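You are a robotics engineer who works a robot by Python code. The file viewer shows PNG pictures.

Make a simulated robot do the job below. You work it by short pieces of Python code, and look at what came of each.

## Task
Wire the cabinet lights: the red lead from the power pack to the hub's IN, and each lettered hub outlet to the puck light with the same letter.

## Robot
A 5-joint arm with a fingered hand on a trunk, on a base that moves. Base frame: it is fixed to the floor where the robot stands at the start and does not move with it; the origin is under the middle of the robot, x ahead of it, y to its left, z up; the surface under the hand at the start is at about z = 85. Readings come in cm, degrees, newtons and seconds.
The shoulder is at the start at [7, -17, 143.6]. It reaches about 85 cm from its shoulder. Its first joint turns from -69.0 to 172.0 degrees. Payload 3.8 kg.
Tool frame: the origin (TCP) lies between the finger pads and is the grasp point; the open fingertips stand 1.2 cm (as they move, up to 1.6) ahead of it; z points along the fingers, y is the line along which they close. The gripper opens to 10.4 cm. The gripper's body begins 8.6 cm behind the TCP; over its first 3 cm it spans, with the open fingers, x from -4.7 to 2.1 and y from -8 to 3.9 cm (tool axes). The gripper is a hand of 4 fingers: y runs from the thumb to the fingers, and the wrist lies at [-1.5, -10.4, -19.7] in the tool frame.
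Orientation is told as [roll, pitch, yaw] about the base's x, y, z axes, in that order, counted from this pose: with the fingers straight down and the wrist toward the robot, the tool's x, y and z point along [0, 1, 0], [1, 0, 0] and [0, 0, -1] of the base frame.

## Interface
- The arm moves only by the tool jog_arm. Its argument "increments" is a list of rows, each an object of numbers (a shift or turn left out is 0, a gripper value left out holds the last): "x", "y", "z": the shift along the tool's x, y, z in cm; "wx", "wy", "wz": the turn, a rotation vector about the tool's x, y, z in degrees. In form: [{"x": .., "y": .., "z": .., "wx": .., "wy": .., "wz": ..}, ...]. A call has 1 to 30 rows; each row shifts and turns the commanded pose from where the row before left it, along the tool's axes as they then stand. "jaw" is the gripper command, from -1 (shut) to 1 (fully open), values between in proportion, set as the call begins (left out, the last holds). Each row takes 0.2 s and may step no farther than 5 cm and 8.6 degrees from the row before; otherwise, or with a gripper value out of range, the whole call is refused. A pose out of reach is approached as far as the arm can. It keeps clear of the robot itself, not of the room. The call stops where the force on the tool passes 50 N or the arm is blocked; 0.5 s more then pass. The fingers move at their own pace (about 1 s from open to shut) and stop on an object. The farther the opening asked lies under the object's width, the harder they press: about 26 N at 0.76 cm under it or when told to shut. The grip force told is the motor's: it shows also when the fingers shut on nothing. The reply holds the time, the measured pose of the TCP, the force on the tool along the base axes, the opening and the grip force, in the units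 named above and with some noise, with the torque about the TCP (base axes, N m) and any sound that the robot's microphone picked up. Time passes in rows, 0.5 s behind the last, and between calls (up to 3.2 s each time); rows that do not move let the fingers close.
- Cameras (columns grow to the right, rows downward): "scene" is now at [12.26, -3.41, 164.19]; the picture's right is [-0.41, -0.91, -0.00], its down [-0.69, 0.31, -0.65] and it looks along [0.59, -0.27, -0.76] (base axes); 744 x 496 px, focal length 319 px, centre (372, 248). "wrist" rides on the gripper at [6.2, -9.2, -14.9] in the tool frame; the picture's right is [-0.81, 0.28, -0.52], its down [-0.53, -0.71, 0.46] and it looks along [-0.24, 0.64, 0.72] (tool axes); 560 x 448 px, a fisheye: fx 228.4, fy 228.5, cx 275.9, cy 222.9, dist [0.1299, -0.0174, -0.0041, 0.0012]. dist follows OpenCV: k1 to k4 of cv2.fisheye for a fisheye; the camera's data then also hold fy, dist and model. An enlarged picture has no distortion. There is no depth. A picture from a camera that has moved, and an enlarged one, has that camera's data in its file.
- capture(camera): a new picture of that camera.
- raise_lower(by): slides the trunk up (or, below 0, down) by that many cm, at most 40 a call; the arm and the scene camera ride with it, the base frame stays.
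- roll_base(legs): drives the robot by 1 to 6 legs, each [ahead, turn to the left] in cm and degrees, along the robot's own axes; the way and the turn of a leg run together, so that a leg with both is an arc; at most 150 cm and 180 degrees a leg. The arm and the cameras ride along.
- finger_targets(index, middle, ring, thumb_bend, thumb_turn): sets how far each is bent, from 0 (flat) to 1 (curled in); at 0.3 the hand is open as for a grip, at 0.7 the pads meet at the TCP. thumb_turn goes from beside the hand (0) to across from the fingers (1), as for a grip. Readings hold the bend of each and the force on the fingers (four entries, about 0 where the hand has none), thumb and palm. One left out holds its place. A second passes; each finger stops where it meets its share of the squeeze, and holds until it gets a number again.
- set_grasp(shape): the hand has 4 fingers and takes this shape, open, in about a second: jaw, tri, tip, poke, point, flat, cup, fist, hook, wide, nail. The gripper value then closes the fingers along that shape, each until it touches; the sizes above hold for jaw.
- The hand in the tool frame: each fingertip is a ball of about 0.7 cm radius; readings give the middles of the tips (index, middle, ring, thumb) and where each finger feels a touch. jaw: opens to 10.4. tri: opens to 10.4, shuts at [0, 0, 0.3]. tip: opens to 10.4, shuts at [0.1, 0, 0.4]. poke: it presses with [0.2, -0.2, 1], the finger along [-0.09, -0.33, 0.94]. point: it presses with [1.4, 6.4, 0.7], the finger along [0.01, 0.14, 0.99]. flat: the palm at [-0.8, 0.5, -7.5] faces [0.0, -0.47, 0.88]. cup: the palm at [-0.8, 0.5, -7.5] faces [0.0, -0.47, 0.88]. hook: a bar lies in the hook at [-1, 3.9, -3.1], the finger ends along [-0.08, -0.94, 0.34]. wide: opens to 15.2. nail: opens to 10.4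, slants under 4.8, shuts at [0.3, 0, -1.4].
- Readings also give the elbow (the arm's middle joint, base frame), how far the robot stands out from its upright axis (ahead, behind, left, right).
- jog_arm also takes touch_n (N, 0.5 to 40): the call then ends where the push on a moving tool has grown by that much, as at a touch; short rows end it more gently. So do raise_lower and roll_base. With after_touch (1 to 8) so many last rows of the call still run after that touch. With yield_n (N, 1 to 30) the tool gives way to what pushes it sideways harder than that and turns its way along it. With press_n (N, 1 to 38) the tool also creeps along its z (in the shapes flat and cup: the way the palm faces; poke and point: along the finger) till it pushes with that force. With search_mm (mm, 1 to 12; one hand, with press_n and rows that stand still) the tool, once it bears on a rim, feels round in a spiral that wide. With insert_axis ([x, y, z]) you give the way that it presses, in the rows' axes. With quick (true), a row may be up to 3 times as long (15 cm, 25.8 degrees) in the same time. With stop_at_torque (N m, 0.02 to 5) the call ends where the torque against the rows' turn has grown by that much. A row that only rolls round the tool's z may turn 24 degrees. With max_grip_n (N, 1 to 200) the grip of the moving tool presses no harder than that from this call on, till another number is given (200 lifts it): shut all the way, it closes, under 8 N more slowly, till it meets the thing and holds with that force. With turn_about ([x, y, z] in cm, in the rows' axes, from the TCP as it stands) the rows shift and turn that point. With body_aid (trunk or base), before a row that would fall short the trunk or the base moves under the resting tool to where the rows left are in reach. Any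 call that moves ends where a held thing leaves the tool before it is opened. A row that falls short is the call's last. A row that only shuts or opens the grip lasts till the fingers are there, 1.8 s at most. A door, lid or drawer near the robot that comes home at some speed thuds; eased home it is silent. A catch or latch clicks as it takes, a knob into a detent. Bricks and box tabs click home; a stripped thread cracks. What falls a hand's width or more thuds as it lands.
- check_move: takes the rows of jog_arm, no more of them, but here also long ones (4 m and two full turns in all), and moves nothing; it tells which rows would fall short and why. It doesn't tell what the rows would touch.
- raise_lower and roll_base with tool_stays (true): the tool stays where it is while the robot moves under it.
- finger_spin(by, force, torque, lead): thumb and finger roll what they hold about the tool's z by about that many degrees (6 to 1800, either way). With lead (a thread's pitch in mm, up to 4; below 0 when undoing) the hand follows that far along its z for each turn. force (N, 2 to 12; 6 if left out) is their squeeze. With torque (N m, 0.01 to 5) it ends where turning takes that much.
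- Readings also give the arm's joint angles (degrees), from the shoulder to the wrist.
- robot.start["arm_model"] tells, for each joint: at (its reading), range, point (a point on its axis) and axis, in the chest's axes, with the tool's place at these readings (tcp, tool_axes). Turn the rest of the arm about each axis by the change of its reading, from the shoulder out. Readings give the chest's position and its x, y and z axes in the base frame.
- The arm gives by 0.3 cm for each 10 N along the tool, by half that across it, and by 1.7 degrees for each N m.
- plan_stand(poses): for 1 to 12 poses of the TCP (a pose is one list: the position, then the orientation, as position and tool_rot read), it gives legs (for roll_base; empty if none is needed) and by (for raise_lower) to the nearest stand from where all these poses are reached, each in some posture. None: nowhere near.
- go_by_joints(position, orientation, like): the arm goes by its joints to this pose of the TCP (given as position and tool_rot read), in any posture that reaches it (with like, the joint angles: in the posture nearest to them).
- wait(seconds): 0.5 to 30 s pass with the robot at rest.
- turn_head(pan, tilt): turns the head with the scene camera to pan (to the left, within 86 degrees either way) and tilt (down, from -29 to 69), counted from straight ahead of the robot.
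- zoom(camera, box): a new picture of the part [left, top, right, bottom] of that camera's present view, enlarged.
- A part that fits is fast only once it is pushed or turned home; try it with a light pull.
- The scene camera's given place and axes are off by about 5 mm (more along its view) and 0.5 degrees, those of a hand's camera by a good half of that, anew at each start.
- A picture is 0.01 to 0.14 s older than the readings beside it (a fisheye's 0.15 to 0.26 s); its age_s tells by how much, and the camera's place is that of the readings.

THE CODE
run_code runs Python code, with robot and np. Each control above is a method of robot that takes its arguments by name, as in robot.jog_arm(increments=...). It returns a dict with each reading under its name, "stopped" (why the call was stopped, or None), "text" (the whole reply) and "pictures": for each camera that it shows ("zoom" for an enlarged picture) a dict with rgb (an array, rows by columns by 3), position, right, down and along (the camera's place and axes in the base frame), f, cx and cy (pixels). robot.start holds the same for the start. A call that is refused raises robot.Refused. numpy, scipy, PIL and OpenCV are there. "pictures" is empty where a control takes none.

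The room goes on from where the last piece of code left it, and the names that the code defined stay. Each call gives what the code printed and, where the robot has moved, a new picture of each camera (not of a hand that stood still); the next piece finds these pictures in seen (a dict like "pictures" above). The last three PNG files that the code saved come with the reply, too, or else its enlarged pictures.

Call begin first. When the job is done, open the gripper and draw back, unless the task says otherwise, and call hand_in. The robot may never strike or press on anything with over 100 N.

Request:
begin()

```text
The code runs in /workdir/runs/start0.
t: 0.0
position: [40.77, -64.32, 107.95]
tool_rot: [0.0, 0.0, 0.0]
ft_force: [0.0, -0.5, 0.0]
torque: [0.01, 0.01, -0.01]
opening: 10.37
finger_force: 0.0
shape: jaw
bend: [0.3, 0.3, 0.3, 0.3, 0.97]
finger forces: [0.1, 0.0, 0.1, 0.1, 0.0, 0.0]
fingertips: [[0.59, 5.86, 0.32], [-1.14, 5.92, 0.38], [-2.87, 5.94, -0.02], [0.02, -5.95, 0.12]]
joint angles: [-53.0, 100.6, 0.0, 62.7, 0.0, 27.4, 100.6]
elbow: [13.69, -50.43, 145.16]
trunk travel left (down, up): [-88.8, 5.2]
robot x, y, heading: [0.11, -0.18, -0.1]
stands out: [48.5, 27.2, 30.9, 70.7]
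chest position: [0.11, -0.18, 143.58]
chest axes: [[1.0, 0.0, 0.0], [0.0, 1.0, 0.0003], [0.0, -0.0003, 1.0]]
head pan, tilt: [-24.4, 49.6]
at 0 s; pictures: scene, wrist
```

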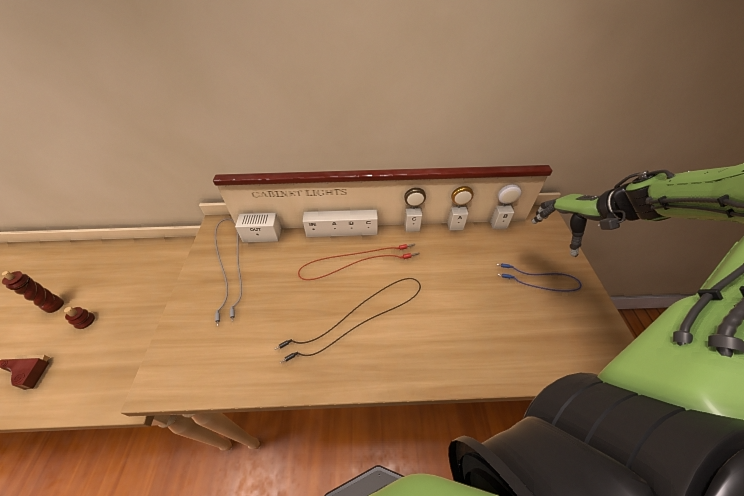

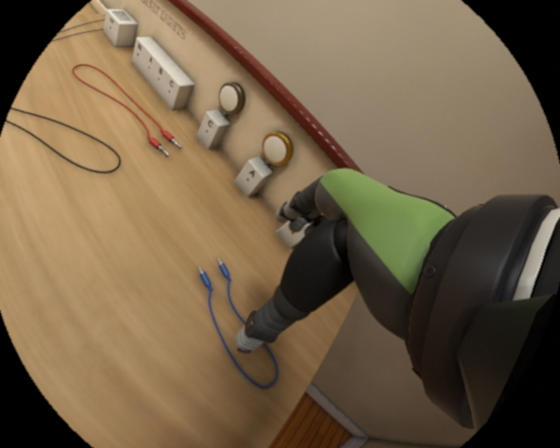

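```python
import numpy as np, cv2, json
from PIL import Image
print({k:(v if k!='pictures' else None) for k,v in robot.start.items() if k!='text'})
for k,v in robot.start['pictures'].items(): print(k,{a:b for a,b in v.items() if a!='rgb'})
z1=robot.zoom(camera='scene',box=[200,170,400,300])
z2=robot.zoom(camera='scene',box=[380,170,600,310])
z3=robot.zoom(camera='scene',box=[195,240,435,390])
print(z1['text'])
print({a:b for a,b in z1['pictures']['zoom'].items() if a!='rgb'}, z1['pictures']['zoom']['rgb'].shape)
```

```text
{'stopped': None, 't': 0.0, 'position': [40.77, -64.32, 107.95], 'tool_rot': [0.0, 0.0, 0.0], 'ft_force': [0.0, -0.5, 0.0], 'torque': [0.01, 0.01, -0.01], 'opening': 10.37, 'finger_force': 0.0, 'shape': 'jaw', 'bend': [0.3, 0.3, 0.3, 0.3, 0.97], 'finger forces': [0.1, 0.0, 0.1, 0.1, 0.0, 0.0], 'fingertips': [[0.59, 5.86, 0.32], [-1.14, 5.92, 0.38], [-2.87, 5.94, -0.02], [0.02, -5.95, 0.12]], 'joint angles': [-53.0, 100.6, 0.0, 62.7, 0.0, 27.4, 100.6], 'elbow': [13.69, -50.43, 145.16], 'trunk travel left (down, up)': [-88.8, 5.2], 'robot x, y, heading': [0.11, -0.18, -0.1], 'stands out': [48.5, 27.2, 30.9, 70.7], 'chest position': [0.11, -0.18, 143.58], 'chest axes': [[1.0, 0.0, 0.0], [0.0, 1.0, 0.0003], [0.0, -0.0003, 1.0]], 'head pan, tilt': [-24.4, 49.6], 'pictures': None, 'arm_model': {'at': [-52.99, 100.61, 0.0, 62.65, 0.0, 27.38, 100.61], 'range': [[-66.0, 170.0], [-23.0, 147.0], [0.0, 0.0], [2.0, 144.0], [0.0, 0.0], [-115.0, 115.0], [-172.0, 172.0]], 'point': [[7.0, -9.99, 0.01], [7.0, -16.91, 0.01], [8.49, -26.92, 1.14], [13.77, -50.28, 1.42], [18.8, -56.97, -3.17], [30.41, -65.68, -15.86], [33.72, -65.67, -20.25]], 'axis': [[0.0, -1.0, 0.0003], [-0.6019, 0.0003, 0.7985], [0.0, 0.0, 0.0], [0.7849, 0.1843, 0.5916], [0.0, 0.0, 0.0], [0.7849, 0.1843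, 0.5916], [0.6019, 0.0003, -0.7986]], 'slides': [False, False, False, False, False, False, False], 'tcp': [40.85, -64.17, -35.58], 'tool_axes': [[-0.0003, 1.0, 0.0001], [1.0, 0.0003, 0.0001], [0.0001, 0.0001, -1.0]]}}
scene {'position': array([ 12.26,  -3.41, 164.19]), 'right': array([-4.126e-01, -9.109e-01, -3.000e-04]), 'down': array([-0.6936,  0.3143, -0.6482]), 'along': array([ 0.5906, -0.2672, -0.7615]), 'f': 318.9, 'cx': 372.0, 'cy': 248.0, 'age_s': 0.033}
wrist {'position': array([ 31.63, -58.22, 122.89]), 'right': array([ 0.2764, -0.8106,  0.5163]), 'down': array([-0.7125, -0.5334, -0.4559]), 'along': array([ 0.6449, -0.2418, -0.725 ]), 'f': 228.4, 'cx': 275.9, 'cy': 222.9, 'fy': 228.5, 'dist': array([ 0.1299, -0.0174, -0.0041,  0.0012]), 'model': 'fisheye', 'age_s': 0.248}
3.72 times; it has an f, cx and cy of its own
{'position': array([ 12.26,  -3.41, 164.19]), 'right': array([-4.126e-01, -9.109e-01, -3.000e-04]), 'down': array([-0.6936,  0.3143, -0.6482]), 'along': array([ 0.5906, -0.2672, -0.7615]), 'f': 1186.5, 'cx': 639.8, 'cy': 296.4, 'age_s': 0.033} (496, 744, 3)
at 0 s; pictures: 002_zoom.png, 003_zoom.png, 004_zoom.png
```

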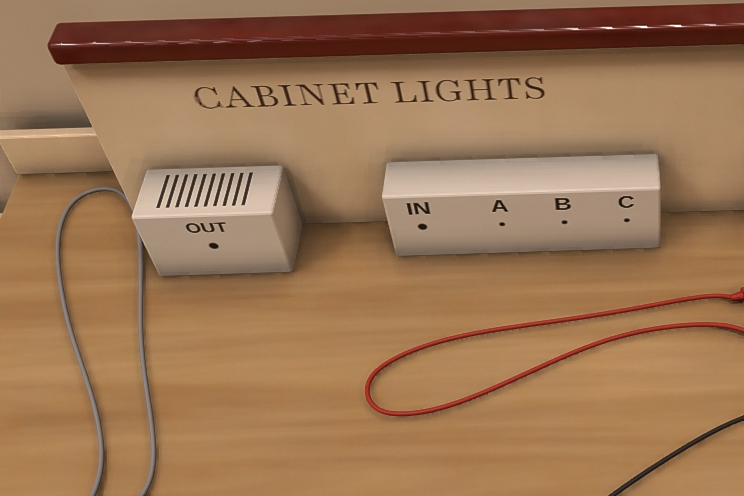

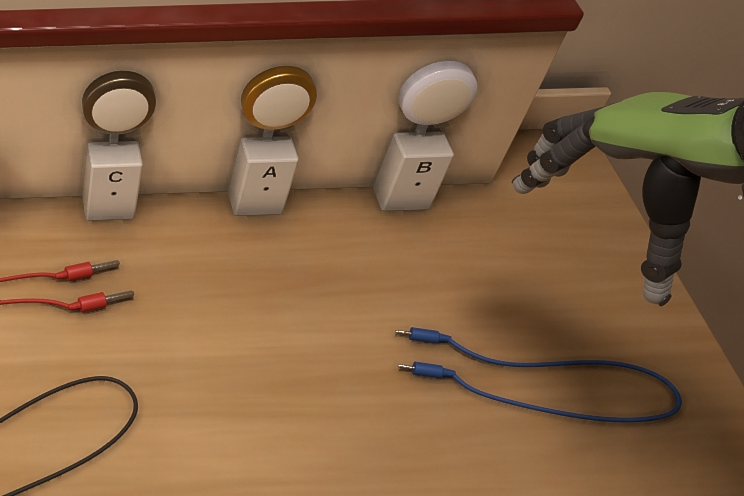

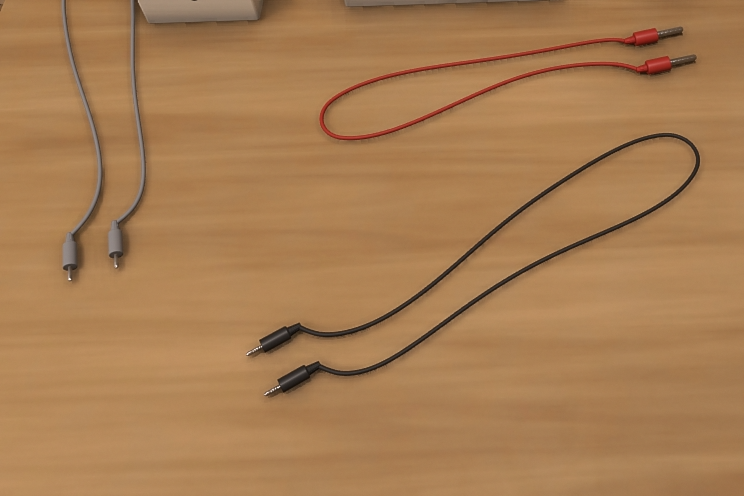

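```python
from scipy.spatial.transform import Rotation as Rot
np.set_printoptions(precision=2,suppress=True,linewidth=150)
def ray(p,u,v):
    if p.get('model')=='fisheye':
        K=np.array([[p['f'],0,p['cx']],[0,p['fy'],p['cy']],[0,0,1.]])
        x=(u-p['cx'])/p['f']; y=(v-p['cy'])/p['fy']; td=np.hypot(x,y); th=td
        k=p['dist']
        for i in range(30):
            fv=th*(1+k[0]*th**2+k[1]*th**4+k[2]*th**6+k[3]*th**8)-td
            df=1+3*k[0]*th**2+5*k[1]*th**4+7*k[2]*th**6+9*k[3]*th**8
            th-=fv/df
        s=np.sin(th)/max(td,1e-9)
        d=x*s*np.array(p['right'])+y*s*np.array(p['down'])+np.cos(th)*np.array(p['along'])
    else:
        d=(u-p['cx'])/p['f']*np.array(p['right'])+(v-p['cy'])/p['f']*np.array(p['down'])+np.array(p['along'])
    return np.array(p['position'],float), d/np.linalg.norm(d)
def onz(p,u,v,z=85):
    o,d=ray(p,u,v); return o+d*(z-o[2])/d[2]
def proj(p,X):
    d=np.array(X,float)-p['position']; x,y,z=d@p['right'],d@p['down'],d@p['along']
    if p.get('model')=='fisheye':
        r=np.hypot(x,y); th=np.arctan2(r,z); k=p['dist']
        td=th*(1+k[0]*th**2+k[1]*th**4+k[2]*th**6+k[3]*th**8)
        return np.array([p['cx']+p['f']*td*x/r,p['cy']+p['fy']*td*y/r])
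    return np.array([p['cx']+p['f']*x/z,p['cy']+p['f']*y/z])
def tri(rays):
    A=np.zeros((3,3));b=np.zeros(3)
    for o,d in rays:
        M=np.eye(3)-np.outer(d,d);A+=M;b+=M@o
    X=np.linalg.solve(A,b)
    return X,[float(np.linalg.norm(np.cross(X-o,d))) for o,d in rays]
Z1,Z2,Z3=[z['pictures']['zoom'] for z in (z1,z2,z3)]
S0=robot.start['pictures']['scene']
for n,p,pts in [('pack bottom',Z1,[(161,276),(292,270)]),('hub bottom',Z1,[(399,256),(659,246)]),('C',Z2,[(87,220),(134,218)]),('A',Z2,[(234,215),(282,213)]),('B',Z2,[(381,211),(429,209)]),('board',Z2,[(170,194),(492,183)]),
  ('table',S0,[(122,413),(530,397),(204,216),(560,208)])]:
    print(n,[onz(p,*q) for q in pts])
for n,p,pts in [('red1',Z3,[(683,30),(657,35),(635,39)]),('red2',Z3,[(696,58),(670,63),(647,67)]),('blue1',Z2,[(395,333),(411,334),(438,337)]),('blue2',Z2,[(398,368),(414,369),(443,372)]),('gray1',Z3,[(70,281),(69,267),(70,242)]),('gray2',Z3,[(116,269),(115,255),(115,229)]),('black1',Z3,[(247,355),(262,346),(288,333)]),('black2',Z3,[(265,395),(280,386),(307,372)])]:
    print(n,[onz(p,*q,85.5) for q in pts])
def plen(p,pts):
    P=np.array([onz(p,*q,85.2) for q in pts]); return np.linalg.norm(np.diff(P,axis=0),axis=1).sum()
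print('black',plen(Z3,[(298,328),(330,334),(370,324),(420,295),(470,252),(530,203),(590,164),(640,140),(670,134),(692,144),(698,162),(685,186),(650,211),(590,238),(530,265),(470,304),(420,340),(380,365),(345,373),(318,367)]))
print('red',plen(Z3,[(625,41),(590,42),(500,57),(410,71),(350,90),(326,108),(321,124),(333,137),(360,138),(420,120),(480,93),(540,71),(600,63),(638,69)]))
print('blue',plen(Z2,[(448,340),(475,356),(510,364),(600,362),(650,372),(675,390),(679,406),(660,418),(610,419),(540,410),(480,394),(453,374)]))
print('gray',plen(S0,[(219,308),(225,298),(227,285),(222,262),(217,240),(217,226),(225,220),(234,224),(238,240),(239,265),(241,285),(239,298),(234,306)]))
```

```text
pack bottom [array([93.43,  6.62, 85.  ]), array([89.33, -4.17, 85.  ])]
hub bottom [array([ 87.01, -13.37,  85.  ]), array([ 78.44, -35.27,  85.  ])]
C [array([ 75.57, -44.68,  85.  ]), array([ 73.86, -49.13,  85.  ])]
A [array([ 70.05, -58.56,  85.  ]), array([ 68.27, -63.15,  85.  ])]
B [array([ 64.36, -72.46,  85.  ]), array([ 62.57, -77.09,  85.  ])]
board [array([ 75.29, -54.21,  85.  ]), array([ 62.85, -85.53,  85.  ])]
table [array([52.35, 40.6 , 85.  ]), array([ 16.88, -45.94,  85.  ]), array([112.07,  17.19,  85.  ]), array([  62.82, -101.6 ,   85.  ])]
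red1 [array([ 68.74, -44.51,  85.5 ]), array([ 69.26, -41.68,  85.5 ]), array([ 69.72, -39.32,  85.5 ])]
red2 [array([ 64.85, -43.84,  85.5 ]), array([ 65.37, -41.09,  85.5 ]), array([ 65.88, -38.69,  85.5 ])]
blue1 [array([ 50.98, -63.37,  85.5 ]), array([ 50.28, -64.62,  85.5 ]), array([ 48.99, -66.65,  85.5 ])]
blue2 [array([ 47.71, -61.08,  85.5 ]), array([ 47.03, -62.31,  85.5 ]), array([ 45.7 , -64.45,  85.5 ])]
gray1 [array([65.47, 18.02, 85.5 ]), array([66.89, 17.93, 85.5 ]), array([69.4 , 17.54, 85.5 ])]
gray2 [array([65.  , 14.22, 85.5 ]), array([66.43, 14.09, 85.5 ]), array([69.09, 13.69, 85.5 ])]
black1 [array([52.57,  5.6 , 85.5 ]), array([52.82,  4.29, 85.5 ]), array([53.04,  2.04, 85.5 ])]
black2 [array([48.69,  5.06, 85.5 ]), array([48.91,  3.78, 85.5 ]), array([49.14,  1.49, 85.5 ])]
black 84.13009998669904
red 68.11500862576936
blue 42.550041590501436
gray 76.41074958731475
at 0 s; pictures: none, as the robot has not moved
```

```python
AM=robot.start['arm_model']
Q0=np.array(AM['at']);PT=np.array(AM['point']);AX=np.array(AM['axis']);RNG=np.array(AM['range'])
TCP0=np.array(AM['tcp']);R0c=np.array(AM['tool_axes']).T
u_,s_,vt_=np.linalg.svd(R0c);R0c=u_@vt_
JI=[0,1,3,5,6]
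def rod(a,t):
    a=a/np.linalg.norm(a);K=np.array([[0,-a[2],a[1]],[a[2],0,-a[0]],[-a[1],a[0],0]]);return np.eye(3)+np.sin(t)*K+(1-np.cos(t))*K@K
def fk(q5,full=False):
    R=np.eye(3);t=np.zeros(3);pts=[]
    for j,q in zip(JI,q5):
        pts.append(R@PT[j]+t)
        Rj=rod(AX[j],np.radians(q-Q0[j]));tj=PT[j]-Rj@PT[j]
        t=R@tj+t;R=R@Rj
    if full: return R@TCP0+t,R@R0c,pts
    return R@TCP0+t,R@R0c
RD=np.array([[0,1,0],[1,0,0],[0,0,-1.]]).T
def rpy2R(r): return Rot.from_euler('xyz',r,degrees=True).as_matrix()@RD
def R2rpy(R): return Rot.from_matrix(R@RD.T).as_euler('xyz',degrees=True)
print(fk([0,0,0,0,0],True))
for sh in ['tri','tip','nail']:
    r=robot.set_grasp(shape=sh); print(sh,r['fingertips'],r['bend'],r['opening'])
    for jw in [-0.5,-0.75,-1]:
        r=robot.jog_arm(increments=[{}]*3,jaw=jw); print('  ',jw,r['fingertips'],r['bend'],r['opening'])
    Image.fromarray(robot.capture(camera='wrist')['pictures']['wrist']['rgb']).save(f'w_{sh}.png')
print(r['text'])
```

```text
(array([  3.47, -15.44, -84.32]), array([[ 0. ,  0.8, -0.6],
       [ 1. , -0. , -0. ],
       [-0. , -0.6, -0.8]]), [array([ 7.  , -9.99,  0.01]), array([  7.  , -16.91,   0.01]), array([  9.96, -16.92, -33.94]), array([  6.99, -16.93, -62.29]), array([  7.  , -16.93, -67.79])])
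tri [[0.89, 5.83, 0.31], [-0.87, 5.86, 0.36], [-2.5, -0.73, -4.91], [0.02, -5.95, 0.12]] [0.31, 0.3, 0.92, 0.3, 0.97] 10.18
   -0.5 [[0.87, 1.76, 0.4], [-0.88, 1.75, 0.37], [-2.51, -0.71, -5.58], [0.04, -1.67, 0.28]] [0.62, 0.62, 0.96, 0.61, 1.0] 2.28
   -0.75 [[0.79, 0.98, 0.22], [-0.83, 1.09, 0.21], [-2.52, -0.7, -5.8], [0.11, -0.88, 0.16]] [0.69, 0.68, 0.97, 0.66, 1.0] 1.22
   -1 [[1.04, -0.02, 0.21], [-0.95, -0.44, -0.19], [-2.53, -0.63, -6.16], [0.07, 0.73, -0.25]] [0.72, 0.74, 0.99, 0.74, 1.0] 0.0
tip [[0.22, 5.34, 0.45], [-0.94, -0.51, -4.65], [-2.54, -0.71, -5.58], [-0.12, -5.56, 0.29]] [0.34, 0.92, 0.96, 0.32, 0.98] 9.58
   -0.5 [[0.03, 1.9, 0.37], [-0.89, -0.35, -4.69], [-2.5, -0.7, -5.55], [0.02, -2.14, 0.3]] [0.61, 0.93, 0.95, 0.61, 1.0] 2.53
   -0.75 [[0.0, 1.32, 0.38], [-0.82, -0.4, -4.71], [-2.53, -0.68, -5.6], [0.0, -1.35, 0.33]] [0.65, 0.93, 0.95, 0.66, 1.0] 1.25
   -1 [[0.19, 0.07, 0.21], [-0.96, -0.33, -5.27], [-2.52, -0.72, -6.14], [-0.5, -0.3, 0.14]] [0.71, 0.97, 0.99, 0.7, 1.0] 0.0
nail [[0.0, 5.49, 0.34], [-0.83, -0.38, -4.88], [-2.43, -0.82, -5.57], [-0.28, -5.36, 0.31]] [0.33, 0.94, 0.95, 0.34, 0.99] 9.2
   -0.5 [[0.17, 2.0, -1.38], [-0.92, -0.42, -4.72], [-2.54, -0.68, -5.58], [0.24, -2.11, -1.47]] [0.71, 0.93, 0.95, 0.5, 1.0] 2.63
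   -0.75 [[0.27, 1.37, -1.4], [-0.92, -0.42, -4.72], [-2.51, -0.7, -5.52], [0.23, -1.46, -1.5]] [0.73, 0.93, 0.95, 0.5, 1.0] 1.34
   -1 [[0.42, 0.34, -1.43], [-0.98, -0.48, -4.99], [-2.51, -0.7, -5.82], [0.21, -0.54, -1.51]] [0.77, 0.96, 0.98, 0.51, 1.0] 0.0
t: 17.6
position: [40.77, -64.32, 107.95]
tool_rot: [0.0, 0.0, 0.0]
ft_force: [0.5, 1.0, 0.0]
mean force: [0.05, 0.12, -0.03]
torque: [0.02, -0.03, 0.01]
opening: 0.0
finger_force: 26.2
shape: nail
bend: [0.77, 0.96, 0.98, 0.51, 1.0]
finger forces: [0.1, 0.0, 0.0, 0.0, 0.0, 0.0]
fingertips: [[0.42, 0.34, -1.43], [-0.98, -0.48, -4.99], [-2.51, -0.7, -5.82], [0.21, -0.54, -1.51]]
joint angles: [-53.0, 100.6, 0.0, 62.7, 0.0, 27.4, 100.6]
elbow: [13.69, -50.43, 145.16]
joints allow a turn about the tool's z of: [0.0, 0.0]
trunk travel left (down, up): [-88.8, 5.2]
robot x, y, heading: [0.11, -0.18, -0.1]
stands out: [45.7, 27.2, 30.9, 70.7]
chest position: [0.11, -0.18, 143.58]
chest axes: [[1.0, 0.0, 0.0], [0.0, 1.0, 0.0003], [0.0, -0.0003, 1.0]]
head pan, tilt: [-24.4, 49.6]
at 18 s; pictures: scene, wrist, w_tri.png, w_tip.png, w_nail.png
```

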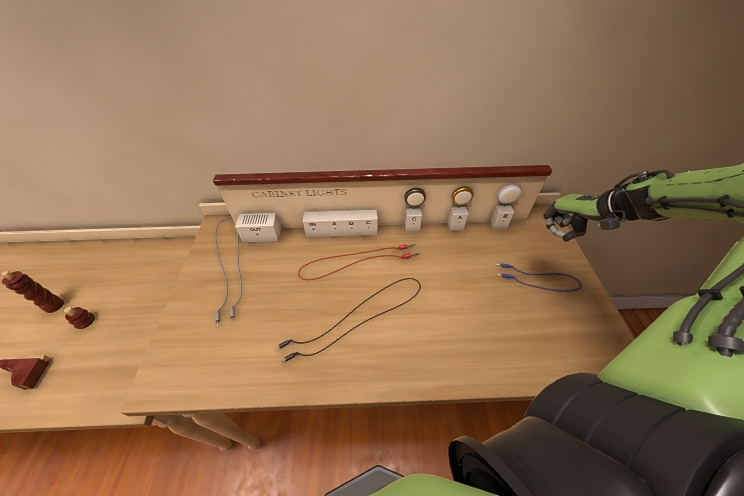

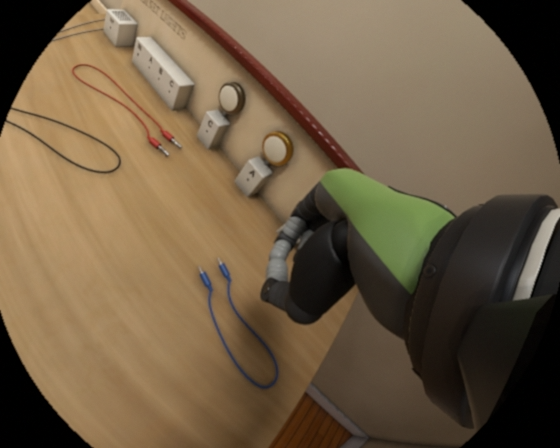

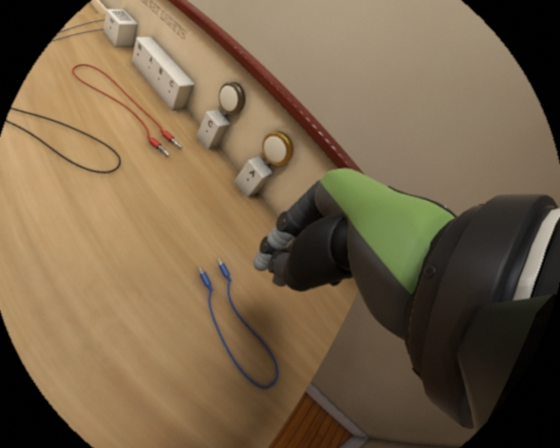

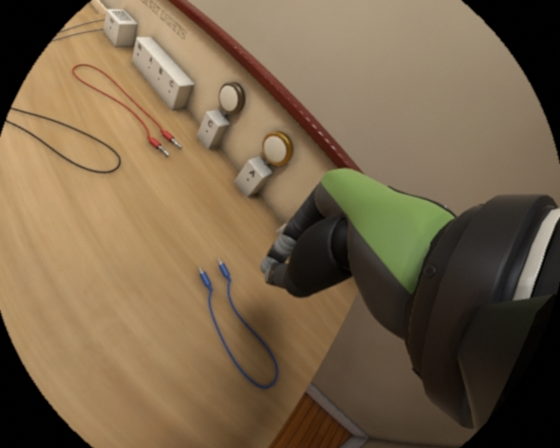

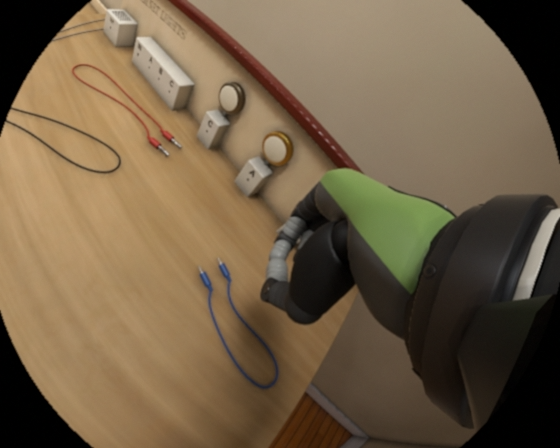

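```python
def zm(cam,box,name=None):
    p=robot.zoom(camera=cam,box=[int(round(b)) for b in box])['pictures']['zoom']
    if name: Image.fromarray(p['rgb']).save(name)
    return p
W1=zm('wrist',[95,0,215,115])
W2=zm('wrist',[185,75,305,205])
W3=zm('wrist',[180,245,250,305])
```

```text
at 18 s; pictures: 021_zoom.png, 022_zoom.png, 023_zoom.png
```

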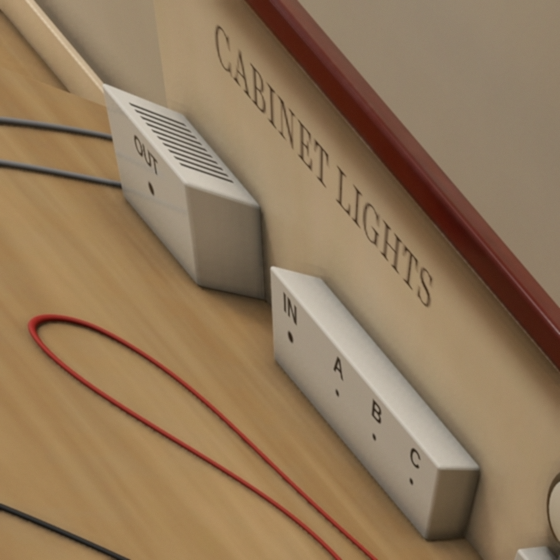

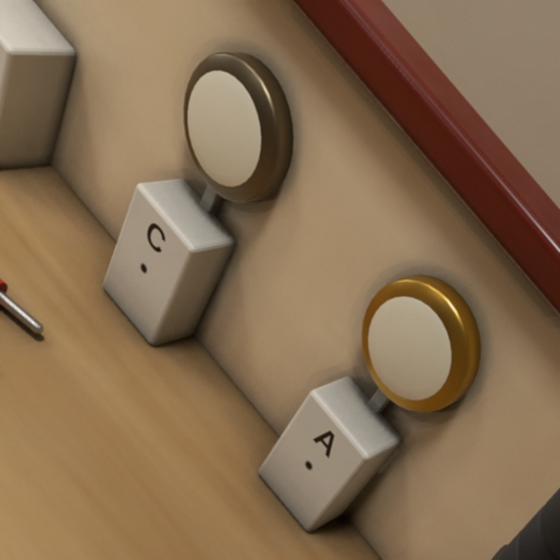

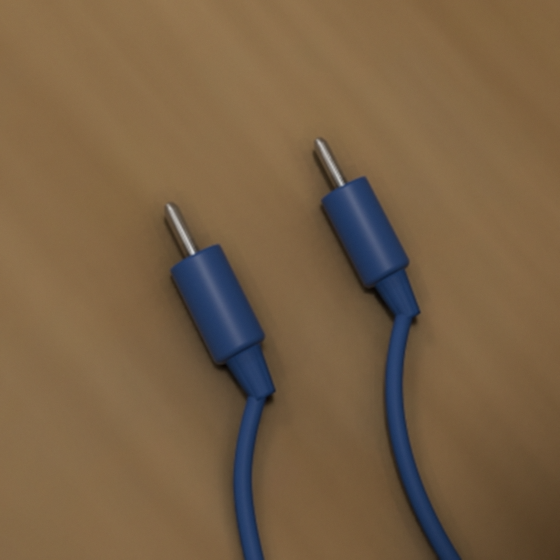

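```python
pairs={'OUT':((Z1,213.5,245.5),(W1,151,188)),'IN':((Z1,422.5,227),(W1,290.5,336.5)),'hA':((Z1,502,224),(W1,337,393)),'hB':((Z1,564.5,222),(W1,374,437)),'hC':((Z1,627,220),(W1,411,481.5)),
'pC':((Z2,114,193.5),(W2,143.5,268)),'pA':((Z2,266,188.5),(W2,308.5,465.5)),
'packTL':((Z1,132,217),(W1,104,86)),'packTR':((Z1,272,213),(W1,186,186)),'packBR':((Z1,292,270),(W1,197,285)),'packBackR':((Z1,283,166),(W1,260,206)),
'hubTL':((Z1,383,196),(W1,271,267)),'hubTR':((Z1,660,188),(W1,438,470)),'hubBR':((Z1,659,246),(W1,428,540)),'hubBackR':((Z1,659,154),(W1,478,468)),
'CBL':((Z2,87,220),(W2,104,287)),'CBR':((Z2,134,218),(W2,153,345)),'CTR':((Z2,141,165),(W2,194,249)),'CBackR':((Z2,138,141),(W2,233,241)),
'puckC':((Z2,117,110),(W2,224,128)),'puckA':((Z2,281,106),(W2,409,348)),
'b1tip':((Z2,395,333),(W3,319,139)),'b1front':((Z2,411,334),(W3,344,186)),'b1back':((Z2,438,337),(W3,387,276)),'b2tip':((Z2,398,368),(W3,170,203))}
TH=np.radians(-21.3)
def TF(X): 
    X=np.array(X);return np.array([X[0]*np.cos(TH)+X[1]*np.sin(TH),-X[0]*np.sin(TH)+X[1]*np.cos(TH),X[2]])
G={}
for k,(a,b) in pairs.items():
    X,e=tri([ray(*a),ray(*b)]);G[k]=X;print(k,X,TF(X),np.array(e))
for n,q in [('rail',(50,62)),('rail top',(56,25))]:
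    o,d=ray(Z1,*q); 
    for U in (87,88,90):
        t=(U-TF(o)[0])/TF(d)[0]; print(n,U,TF(o+t*d))
```

```text
OUT [90.7   1.38 89.19] [84.   34.23 89.19] [0.1 0.1]
IN [ 85.38 -15.67  89.11] [85.24 16.42 89.11] [0.16 0.16]
hA [ 82.79 -22.09  89.06] [85.16  9.49 89.06] [0.25 0.25]
hB [ 80.73 -27.15  89.06] [85.08  4.03 89.06] [0.27 0.27]
hC [ 78.65 -32.22  89.05] [84.99 -1.45 89.05] [0.31 0.31]
pC [ 73.96 -46.43  89.02] [ 85.77 -16.39  89.02] [0.36 0.36]
pA [ 68.37 -60.3   88.94] [ 85.61 -31.35  88.94] [0.46 0.46]
packTL [93.17  6.72 92.7 ] [84.36 40.11 92.7 ] [0.07 0.07]
packTR [88.73 -4.05 92.61] [84.14 28.46 92.61] [0.18 0.18]
packBR [88.5 -4.1 85.5] [83.94 28.33 85.5 ] [0.25 0.25]
packBackR [93.93 -6.26 92.81] [89.79 28.29 92.81] [0.09 0.09]
hubTL [ 86.67 -13.1   92.74] [85.51 19.27 92.74] [0.2 0.2]
hubTR [ 77.77 -34.95  92.51] [85.15 -4.31 92.51] [0.41 0.41]
hubBR [ 77.91 -35.04  85.17] [85.32 -4.34 85.17] [0.31 0.31]
hubBackR [ 81.47 -36.55  92.78] [89.18 -4.46 92.78] [0.37 0.37]
CBL [ 74.98 -44.36  85.19] [ 85.98 -14.09  85.19] [0.36 0.36]
CBR [ 73.19 -48.74  85.24] [ 85.89 -18.82  85.24] [0.4 0.4]
CTR [ 73.46 -48.67  92.49] [ 86.12 -18.67  92.49] [0.3 0.3]
CBackR [ 76.21 -49.89  92.66] [ 89.13 -18.8   92.66] [0.41 0.41]
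puckC [ 76.33 -47.04  97.7 ] [ 88.21 -16.1   97.7 ] [0.27 0.27]
puckA [ 70.39 -61.09  97.77] [ 87.77 -31.34  97.77] [0.33 0.33]
b1tip [ 50.34 -62.84  86.04] [ 69.73 -40.26  86.04] [0.34 0.34]
b1front [ 49.47 -63.83  86.37] [ 69.28 -41.5   86.37] [0.36 0.36]
b1back [ 48.   -65.62  86.63] [ 68.56 -43.7   86.63] [0.42 0.42]
b2tip [ 47.14 -60.59  86.09] [ 65.92 -39.33  86.09] [0.28 0.28]
rail 87 [ 87.    42.22 107.07]
rail 88 [ 88.    42.77 106.3 ]
rail 90 [ 90.    43.87 104.76]
rail top 87 [ 87.    40.53 110.42]
rail top 88 [ 88.    41.06 109.7 ]
rail top 90 [ 90.    42.11 108.25]
at 18 s; pictures: none, as the robot has not moved
```

```python
r=robot.set_grasp(shape='tip'); r=robot.jog_arm(increments=[{}]*3,jaw=-0.5)
zm('scene',[525,175,645,255],'hand.png')
r=robot.turn_head(pan=0,tilt=69); Image.fromarray(robot.capture(camera='scene')['pictures']['scene']['rgb']).save('down.png')
r=robot.turn_head(pan=80,tilt=55); Image.fromarray(robot.capture(camera='scene')['pictures']['scene']['rgb']).save('left.png')
r=robot.turn_head(pan=-85,tilt=45)
```

```text
at 27 s; pictures: scene, wrist, hand.png, down.png, left.png
```

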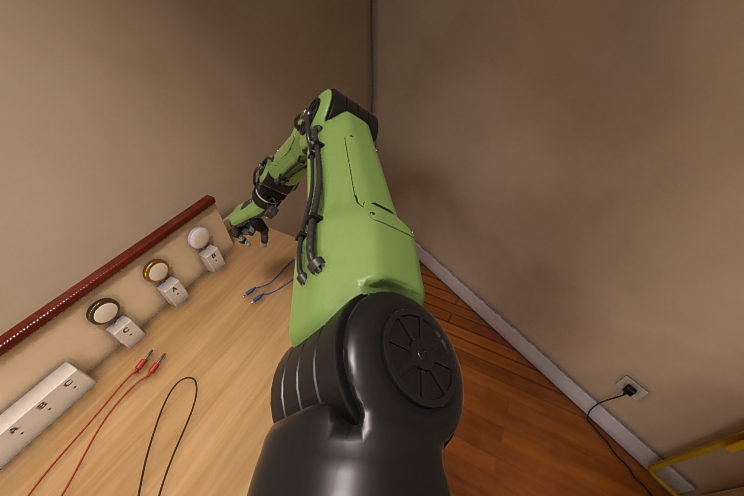

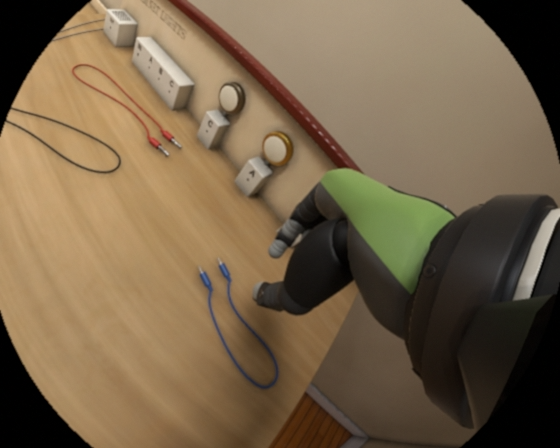

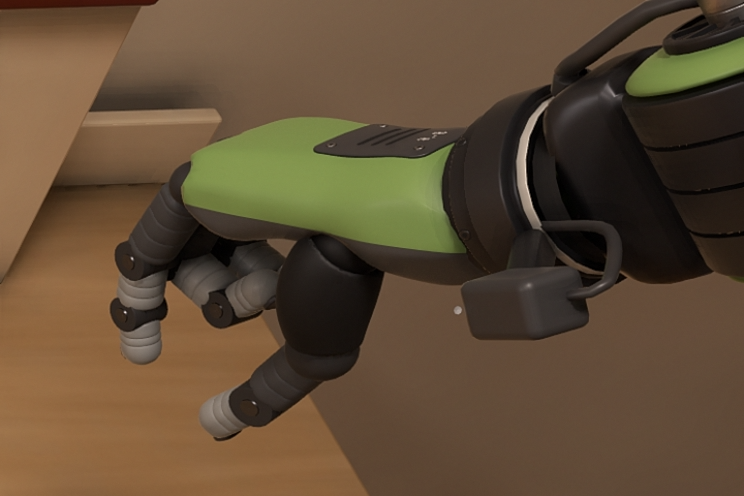

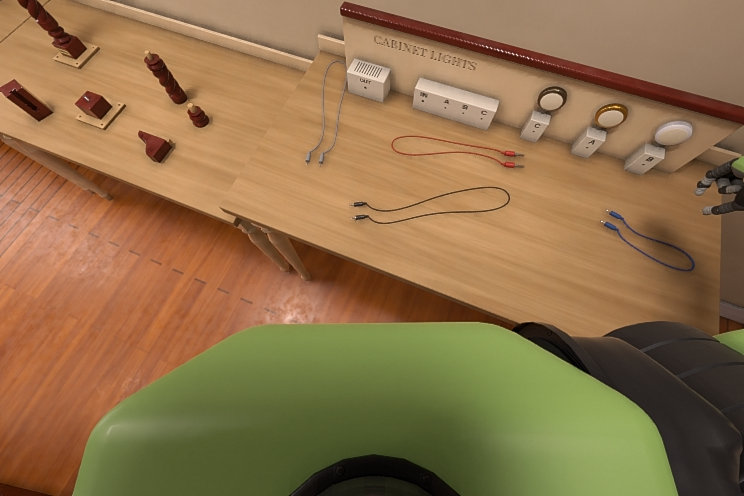

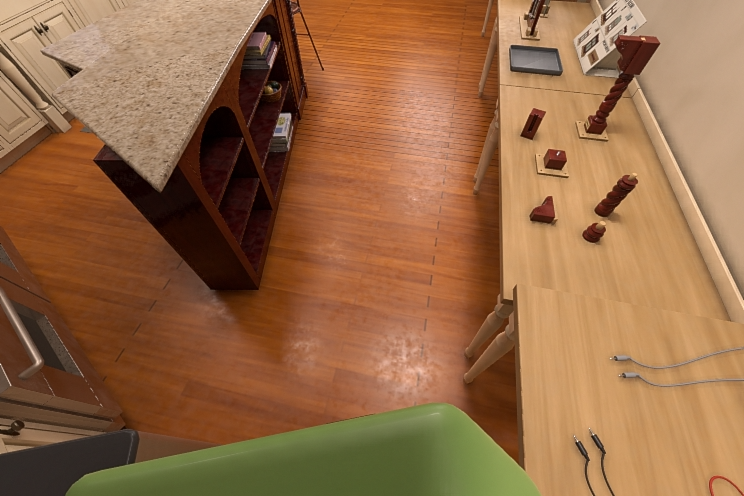

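```python
PR=seen['scene']
print('right wall',[TF(onz(PR,*q,0)) for q in [(420,265),(660,490),(540,378)]])
print('yellow',[TF(onz(PR,*q,0)) for q in [(680,496)]], TF(onz(PR,650,468,50)))
r=robot.turn_head(pan=80,tilt=55); PL=robot.capture(camera='scene')['pictures']['scene']
print('island',[TF(onz(PL,*q,0)) for q in [(258,289),(210,288),(300,115)]],TF(onz(PL,160,192,92)))
print('stove',[TF(onz(PL,*q,0)) for q in [(125,428)]],TF(onz(PL,40,362,75)))
print('legs',[TF(onz(PL,*q,0)) for q in [(466,381),(467,355)]],'table corner',TF(onz(PL,516,286)),TF(onz(PL,744,322)))
r=robot.turn_head(pan=86,tilt=69); Image.fromarray(robot.capture(camera='scene')['pictures']['scene']['rgb']).save('left.png')
r=robot.turn_head(pan=-86,tilt=69); PR2=robot.capture(camera='scene')['pictures']['scene'];Image.fromarray(PR2['rgb']).save('right.png')
r=robot.turn_head(pan=-24,tilt=50)
print([TF(onz(S0,*q)) for q in [(122,413),(530,397),(204,216),(560,208),(632,335)]])
```

```text
right wall [array([  43.85, -152.87,    0.  ]), array([-89.06, -78.72,   0.  ]), array([ -39.26, -106.24,    0.  ])]
yellow [array([-96.18, -80.02,   0.  ])] [-57.48 -61.55  50.  ]
island [array([-77.62,  79.97,   0.  ]), array([-104.94,   75.17,    0.  ]), array([-109.37,  248.79,    0.  ])] [-75.45  65.84  92.  ]
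stove [array([-108.46,    2.67,    0.  ])] [-89.63  15.03  75.  ]
legs [array([40.91, 52.78,  0.  ]), array([41.03, 65.49,  0.  ])] table corner [34.16 57.9  85.  ] [91.29 58.63 85.  ]
[array([34.03, 56.85, 85.  ]), array([ 32.41, -36.67,  85.  ]), array([98.17, 56.72, 85.  ]), array([ 95.43, -71.84,  85.  ]), array([ 46.09, -69.38,  85.  ])]
at 36 s; pictures: scene, wrist, left.png, right.png
```

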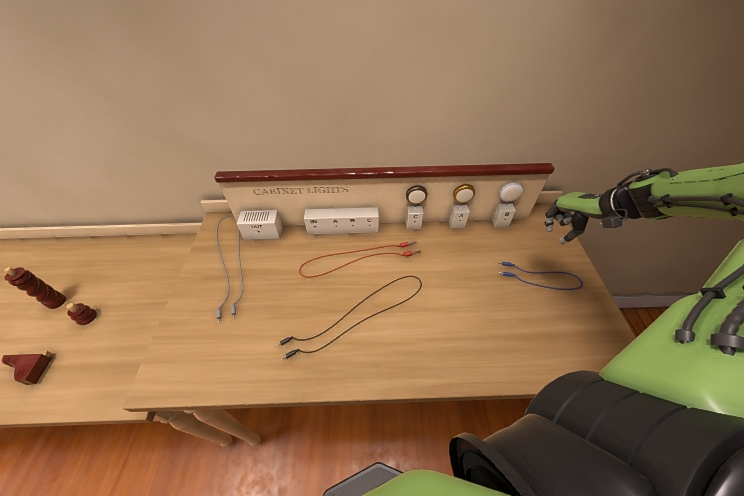

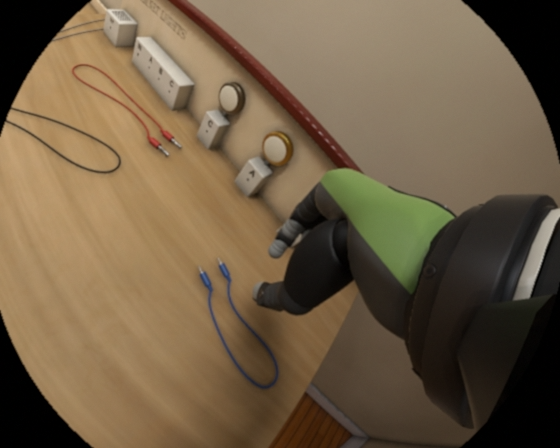

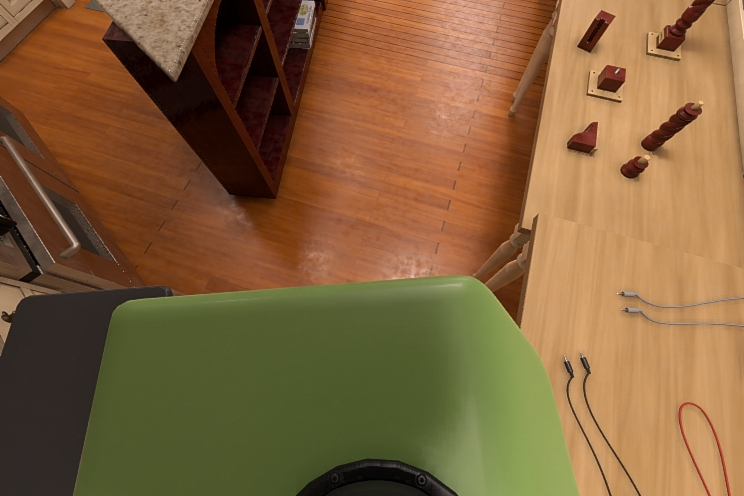

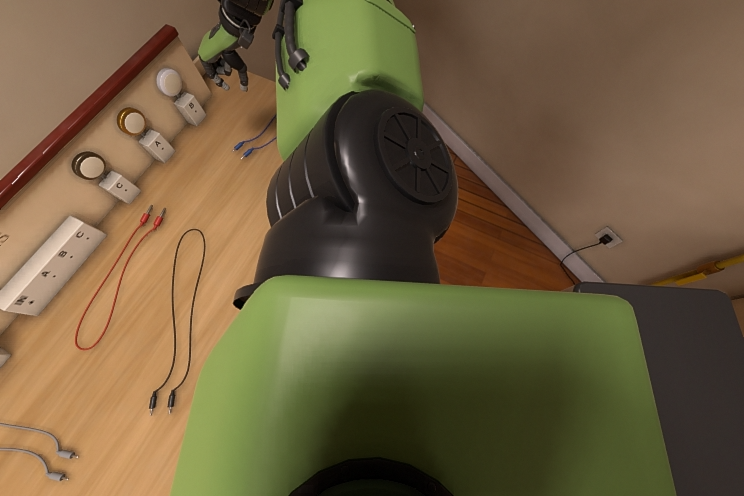

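```python
from scipy.optimize import least_squares, minimize
TH=np.radians(-22.2)
RT=rod(np.array([0,0,1.]),TH)
def TF(X): return RT.T@np.array(X,float)
def FT(X): return RT@np.array(X,float)
UP=np.array([0,0,1.])
def unit(a): a=np.array(a,float);return a/np.linalg.norm(a)
def azv(az): return np.array([np.cos(np.radians(az)),np.sin(np.radians(az)),0])
def Rgrasp(p,phi,roll=0):
    # pin direction p (unit), pin in tool = (cos phi,0,sin phi); roll>0 lifts the finger side
    p=unit(p); y=unit(np.cross(p,UP)); up=np.cross(y,p)
    c,s=np.cos(np.radians(phi)),np.sin(np.radians(phi))
    x=c*p+s*up; z=s*p-c*up
    R=np.array([x,y,z]).T
    return rod(p,np.radians(-roll))@R
LO=RNG[JI,0]+1;HI=RNG[JI,1]-1
SH=np.array([7,-16.91,0.01])
WT=R0c.T@(PT[5]-TCP0); AT=R0c.T@AX[6]
print(WT,AT)
def wfk(st,q):  # st=(u,v,heading,chest z) table frame
    Rz=rod(UP,np.radians(st[2]));c=np.array([st[0],st[1],st[3]])
    p,R,pts=fk(q,True)
    return Rz@p+c,Rz@R,[Rz@a+c for a in pts]
def stand_search(P,R,n=40,umax=10,hd=None,seed=0):
    rs=np.random.RandomState(seed);out=[]
    lo=np.r_[LO+3,-45,-60,-120,112];hi=np.r_[HI-3,umax,90,120,148]
    if hd is not None: lo[7],hi[7]=hd
    for i in range(n):
        x0=lo+(hi-lo)*rs.rand(9)
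        def f(x):
            p,Rr,pts=wfk(x[5:],x[:5])
            return np.r_[p-P,Rot.from_matrix(Rr@R.T).as_rotvec()*30]
        s=least_squares(f,x0,bounds=(lo,hi),max_nfev=60)
        if s.cost<1e-3: out.append((s.x,wfk(s.x[5:],s.x[:5])[2][2]))
    return out
plugs={'red1':([69.5,-40.5,85.6],-100.5),'red2':([65.6,-39.9,85.6],-100.5),'blue1':([49.6,-65.6,85.6],59),'gray1':([68.1,17.7,85.6],172),'black1':([52.9,3.2,85.6],97)}
import time
for k,(P,az) in plugs.items():
    t0=time.time()
    P=TF(P);a=az+22.2
    o=stand_search(P,Rgrasp(azv(a),30),n=25)
    print(k,P,a,len(o),time.time()-t0)
    for x,e in o[:8]: print('   ',x.round(0),e.round(0))
```

```text
[ -1.5  -10.44 -19.72] [0.  0.6 0.8]
red1 [ 79.65 -11.24  85.6 ] -78.3 6 11.217295408248901
    [  47.   70.   12. -110.  162.   10.   21.   56.  112.] [ 60.   9. 106.]
    [  48.   73.    6. -107.  162.   10.   20.   60.  112.] [ 61.  10. 108.]
    [  48.   64.    8. -108.  168.   10.   17.   57.  117.] [ 61.   8. 109.]
    [  50.   69.    6. -111.  168.    9.   12.   64.  113.] [ 60.   7. 108.]
    [  49.   71.    8. -110.  165.    9.   16.   62.  112.] [ 60.   8. 107.]
    [  48.   64.   12. -110.  167.   10.   18.   55.  116.] [ 60.   7. 108.]
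red2 [ 75.81 -12.16  85.6 ] -78.3 9 9.042009830474854
    [  44.   69.   17. -108.  156.   10.   31.   47.  112.] [ 57.  11. 105.]
    [  55.   39.    7. -111. -166.   10.  -10.   57.  127.] [ 59.  -5. 114.]
    [  43.   61.   22. -110.  161.   10.   29.   43.  116.] [ 57.   8. 106.]
    [  55.   41.    7. -111. -168.    9.   -8.   58.  126.] [ 58.  -4. 114.]
    [ 45.  63.   6. -99. 163.  10.  26.  49. 120.] [ 58.  10. 111.]
    [  44.   68.   18. -109.  157.   10.   30.   47.  112.] [ 57.  10. 105.]
    [  53.   39.   10. -111. -168.   10.   -6.   55.  127.] [ 58.  -4. 114.]
    [  42.   56.   24. -111.  166.   10.   25.   42.  119.] [ 56.   7. 107.]
blue1 [ 70.71 -42.    85.6 ] 81.2 11 9.765545845031738
    [-44.  95.  92.   1. 136.  10. -14.  21. 121.] [ 39. -57. 121.]
    [ 65.  -9.  27. -47.  39.  -8. -59.  13. 115.] [ 32. -62. 103.]
    [ 49. -14.  37. -41.  31.  -3. -54.   6. 126.] [ 32. -60. 107.]
    [-43.  81.  45.  32. 138.  -3. -10.  43. 123.] [ 36. -43. 117.]
    [ -51.  143.  118.  -37. -168.    8.  -46.   32.  113.] [ 54. -62. 128.]
    [ -53.  141.   99.  -21. -168.   -0.  -47.   35.  112.] [ 46. -61. 125.]
    [132. 109.   8. -55. -17. -17. -39.  89. 113.] [ 32. -43. 108.]
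    [ -52.  141.  117.  -38. -168.    8.  -47.   34.  114.] [ 54. -62. 128.]
gray1 [56.36 42.12 85.6 ] 194.2 7 9.012263536453247
    [-47. 126. 100.  53.  93.  10.  39.  42. 112.] [ 57.  21. 124.]
    [-56. 103.  66.  67.  93.  -1.  25.  71. 119.] [ 51.  24. 120.]
    [-55. 117.  81.  64.  88.   3.  39.  50. 116.] [ 53.  25. 123.]
    [-49. 128.  99.  55.  90.  10.  42.  38. 112.] [ 56.  23. 124.]
    [-59.  43.  27.  82.  73.   7.  26. 120. 136.] [ 48.  35. 121.]
    [-59.  91.  83.  43.  90.  10.  19.  82. 128.] [ 62.  21. 126.]
    [-62.  79.  72.  51.  84.   8.  22.  90. 132.] [ 58.  24. 126.]
black1 [47.77 22.95 85.6 ] 119.2 11 9.238161563873291
    [-38. 113. 135. -15. 130.   4.  25.  23. 113.] [ 39. -12. 121.]
    [ 69.   3.  25. -48.  46.  -1. -47.  67. 112.] [ 32. -17. 103.]
    [  7. -16.  83. -47.  22.  10. -18.  45. 136.] [ 25. -13. 104.]
    [ -62.  126.   77.  -11. -168.   -8.  -35.   90.  116.] [ 37.  -9. 123.]
    [ 36. -19.   8.  -1.  22.  10. -21.  36. 148.] [ 36.  -9. 123.]
    [-45.  83.  56.  43. 119. -22.  36.  51. 124.] [ 21.   9. 119.]
    [-49.  91.  75.  40. 109.  -8.  50.  27. 124.] [ 24.   9. 122.]
    [ -57.  137.  110.  -36. -168.    1.  -24.   78.  117.] [ 46.  -4. 128.]
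at 36 s; pictures: none, as the robot has not moved
```

```python
def axes_at(q5):
    R=np.eye(3);out=[]
    for j,q in zip(JI,q5):
        out.append(R@AX[j]);R=R@rod(AX[j],np.radians(q-Q0[j]))
    return np.array(out)
print(axes_at([0]*5))
pz,Rz0,ptsz=fk([0]*5,True)
E0=ptsz[2]-SH; F0=ptsz[3]-ptsz[2]; E0[1]=0;F0[1]=0
print(E0,F0)
L1=np.linalg.norm(E0);L2=np.linalg.norm(F0);a1=np.arctan2(E0[0],-E0[2]);a2=np.arctan2(F0[0],-F0[2])
import math
def Rmy(t): c,s=math.cos(t),math.sin(t);return np.array([[c,0,-s],[0,1,0],[s,0,c]])
def Rmx(t): c,s=math.cos(t),math.sin(t);return np.array([[1,0,0],[0,c,s],[0,-s,c]])
def Rzz(t): c,s=math.cos(t),math.sin(t);return np.array([[c,-s,0],[s,c,0],[0,0,1]])
SG=axes_at([0]*5)
def wrap(a): return (a+180)%360-180
def aik(P,R):
    """chest-frame pose -> list of (q5, residual deg, branch)"""
    d=P+R@WT-SH; D2=d@d
    c=(D2-L1*L1-L2*L2)/(2*L1*L2)
    if abs(c)>1: return []
    q4=math.acos(c)+a1-a2
    e=E0+Rmy(q4)@F0
    s2=d[1]/e[2]
    if abs(s2)>1: return []
    out=[]
    for br,q2 in enumerate((math.asin(s2),math.pi-math.asin(s2))):
        g=Rmx(q2)@e
        q1=math.atan2(d[2],d[0])-math.atan2(g[2],g[0])
        M=Rmy(q1)@Rmx(q2)@Rmy(q4)
        a=M.T@(R@AT)
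        res=math.degrees(math.asin(max(-1,min(1,a[1]))))
        q6=math.atan2(a[0],-a[2])
        N=(M@Rmy(q6)).T@R@Rz0.T
        q7=math.atan2(N[1,0]-N[0,1],N[0,0]+N[1,1])*np.sign(SG[4][2])
        q=np.degrees([q1,q2,q4,q6,q7]);q[0]=(q[0]+128)%360-128;q[4]=wrap(q[4])
        out.append((q,res,br))
    return out
for q in ([-53,100.6,62.7,27.4,100.6],[30,20,70,-40,-50]):
    print(aik(*fk(q)))
```

```text
[[ 0. -1.  0.]
 [-1.  0.  0.]
 [-0. -1.  0.]
 [-0. -1.  0.]
 [ 0. -0. -1.]]
[  2.96   0.   -33.95] [ -2.97   0.   -28.35]
[(array([-15.45,  79.44,  62.7 ,  19.38,  76.82]), 36.84947234909372, 0), (array([-52.91, 100.56,  62.7 ,  27.4 , 100.54]), 0.09373204514488809, 1)]
[(array([ 30.02,  20.02,  70.  , -40.01, -50.01]), 0.0044593964753756295, 0), (array([-83.52, 159.98,  70.  , -36.86, 108.37]), 0.596447458784172, 1)]
at 36 s; pictures: none, as the robot has not moved
```

```python
from scipy.optimize import brentq
def inlim(q,m=2): return np.all(q>=RNG[JI,0]+m) and np.all(q<=RNG[JI,1]-m)
def roots(fun,xs):
    """fun(x)->(P,R) chest frame; returns (x,q,branch)"""
    out=[];prev={}
    for x in xs:
        cur={br:(res,q) for q,res,br in aik(*fun(x))}
        for br in cur:
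            if br in prev and prev[br][0]*cur[br][0]<=0:
                try:
                    xr=brentq(lambda t:aik(*fun(t))[br][1],xp,x,xtol=1e-3)
                    q=aik(*fun(xr))[br][0]
                    if inlim(q): out.append((xr,q,br))
                except Exception as e: pass
        prev=cur;xp=x
    return out
def tochest(st,P,R):
    Rz=Rzz(np.radians(st[2]));return Rz.T@(np.array(P,float)-[st[0],st[1],st[3]]),Rz.T@R
print('insertion, rel v; stand u=12')
for cz in (146,135,125,115):
  for dv in (10,0,-10,-20,-30,-40,-50,-60):
    o=roots(lambda ro:tochest((12,0,0,cz),[81,dv,89],Rgrasp([1,0,0],32,ro)),np.arange(-20,90,5.))
    print(cz,dv,[(round(x),q.round(0).tolist()) for x,q,b in o])
```

```text
insertion, rel v; stand u=12
146 10 []
146 0 []
146 -10 []
146 -20 []
146 -30 []
146 -40 []
146 -50 []
146 -60 []
135 10 []
135 0 []
135 -10 []
135 -20 []
135 -30 []
135 -40 []
135 -50 []
135 -60 []
125 10 []
125 0 []
125 -10 []
125 -20 []
125 -30 []
125 -40 [(-18, [40.0, 22.0, 63.0, -76.0, 95.0])]
125 -50 [(-12, [46.0, 28.0, 47.0, -63.0, 89.0])]
125 -60 []
115 10 []
115 0 []
115 -10 []
115 -20 []
115 -30 []
115 -40 [(-17, [46.0, 23.0, 72.0, -90.0, 92.0])]
115 -50 [(-10, [50.0, 30.0, 60.0, -78.0, 86.0])]
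115 -60 [(-8, [64.0, 35.0, 29.0, -58.0, 75.0])]
at 36 s; pictures: none, as the robot has not moved
```

```python
print(Rgrasp([1,0,0],32,0),Rgrasp([1,0,0],32,30),sep='\n')
for hd in (0,30,60):
 for cz in (140,128,116):
  for dv in (20,0,-20,-40,-60):
    o=roots(lambda ro:tochest((12,0,hd,cz),[81,dv,89],Rgrasp([1,0,0],32,ro)),np.arange(-90,180,5.))
    if o: print(hd,cz,dv,[(round(x),q.round(0).tolist()) for x,q,b in o])
```

```text
[[ 0.85  0.    0.53]
 [ 0.   -1.    0.  ]
 [ 0.53  0.   -0.85]]
[[ 0.85  0.    0.53]
 [ 0.26 -0.87 -0.42]
 [ 0.46  0.5  -0.73]]
0 140 0 [(-53, [40.0, -10.0, 36.0, -50.0, 118.0])]
0 140 -20 [(-37, [37.0, 4.0, 46.0, -57.0, 108.0])]
0 128 0 [(-55, [37.0, -12.0, 66.0, -77.0, 118.0])]
0 128 -20 [(-36, [36.0, 5.0, 71.0, -82.0, 107.0])]
0 128 -40 [(-19, [40.0, 21.0, 58.0, -70.0, 96.0])]
0 116 0 [(-56, [43.0, -13.0, 79.0, -96.0, 121.0])]
0 116 -20 [(-36, [44.0, 6.0, 82.0, -101.0, 106.0])]
0 116 -40 [(-17, [46.0, 23.0, 72.0, -89.0, 93.0])]
0 116 -60 [(-8, [65.0, 35.0, 26.0, -56.0, 75.0])]
30 140 20 [(-56, [34.0, 1.0, 49.0, -53.0, 144.0])]
30 140 0 [(-37, [20.0, 16.0, 71.0, -70.0, 137.0])]
30 140 -20 [(-17, [10.0, 33.0, 72.0, -70.0, 133.0])]
30 140 -40 [(-2, [5.0, 45.0, 54.0, -53.0, 129.0])]
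30 128 20 [(-56, [33.0, 1.0, 74.0, -78.0, 143.0])]
30 128 0 [(-34, [23.0, 19.0, 90.0, -94.0, 134.0])]
30 128 -20 [(-10, [11.0, 39.0, 92.0, -93.0, 129.0])]
30 128 -40 [(10, [-2.0, 56.0, 79.0, -77.0, 131.0])]
30 128 -60 [(16, [5.0, 61.0, 37.0, -40.0, 122.0])]
30 116 20 [(-56, [41.0, 1.0, 86.0, -98.0, 143.0])]
30 116 0 [(-63, [-53.0, 140.0, 102.0, -5.0, -73.0])]
30 116 -20 [(-5, [20.0, 43.0, 102.0, -111.0, 121.0])]
30 116 -40 [(22, [-4.0, 66.0, 92.0, -93.0, 127.0])]
30 116 -60 [(34, [-19.0, 76.0, 62.0, -62.0, 136.0])]
60 140 20 [(-31, [18.0, 28.0, 66.0, -78.0, 161.0])]
60 140 0 [(-6, [-1.0, 40.0, 75.0, -89.0, 158.0])]
60 140 -20 [(14, [-20.0, 50.0, 69.0, -83.0, 160.0])]
60 140 -40 [(22, [-29.0, 52.0, 43.0, -56.0, 164.0])]
60 128 20 [(-25, [22.0, 32.0, 83.0, -103.0, 155.0])]
60 128 0 [(4, [1.0, 48.0, 91.0, -112.0, 150.0])]
60 128 -20 [(32, [-26.0, 60.0, 85.0, -108.0, 154.0])]
60 128 -40 [(46, [-45.0, 62.0, 64.0, -86.0, 163.0])]
60 116 -40 [(72, [-59.0, 72.0, 72.0, -107.0, 159.0])]
60 116 -60 [(58, [-58.0, 64.0, 33.0, -58.0, 168.0])]
at 36 s; pictures: none, as the robot has not moved
```

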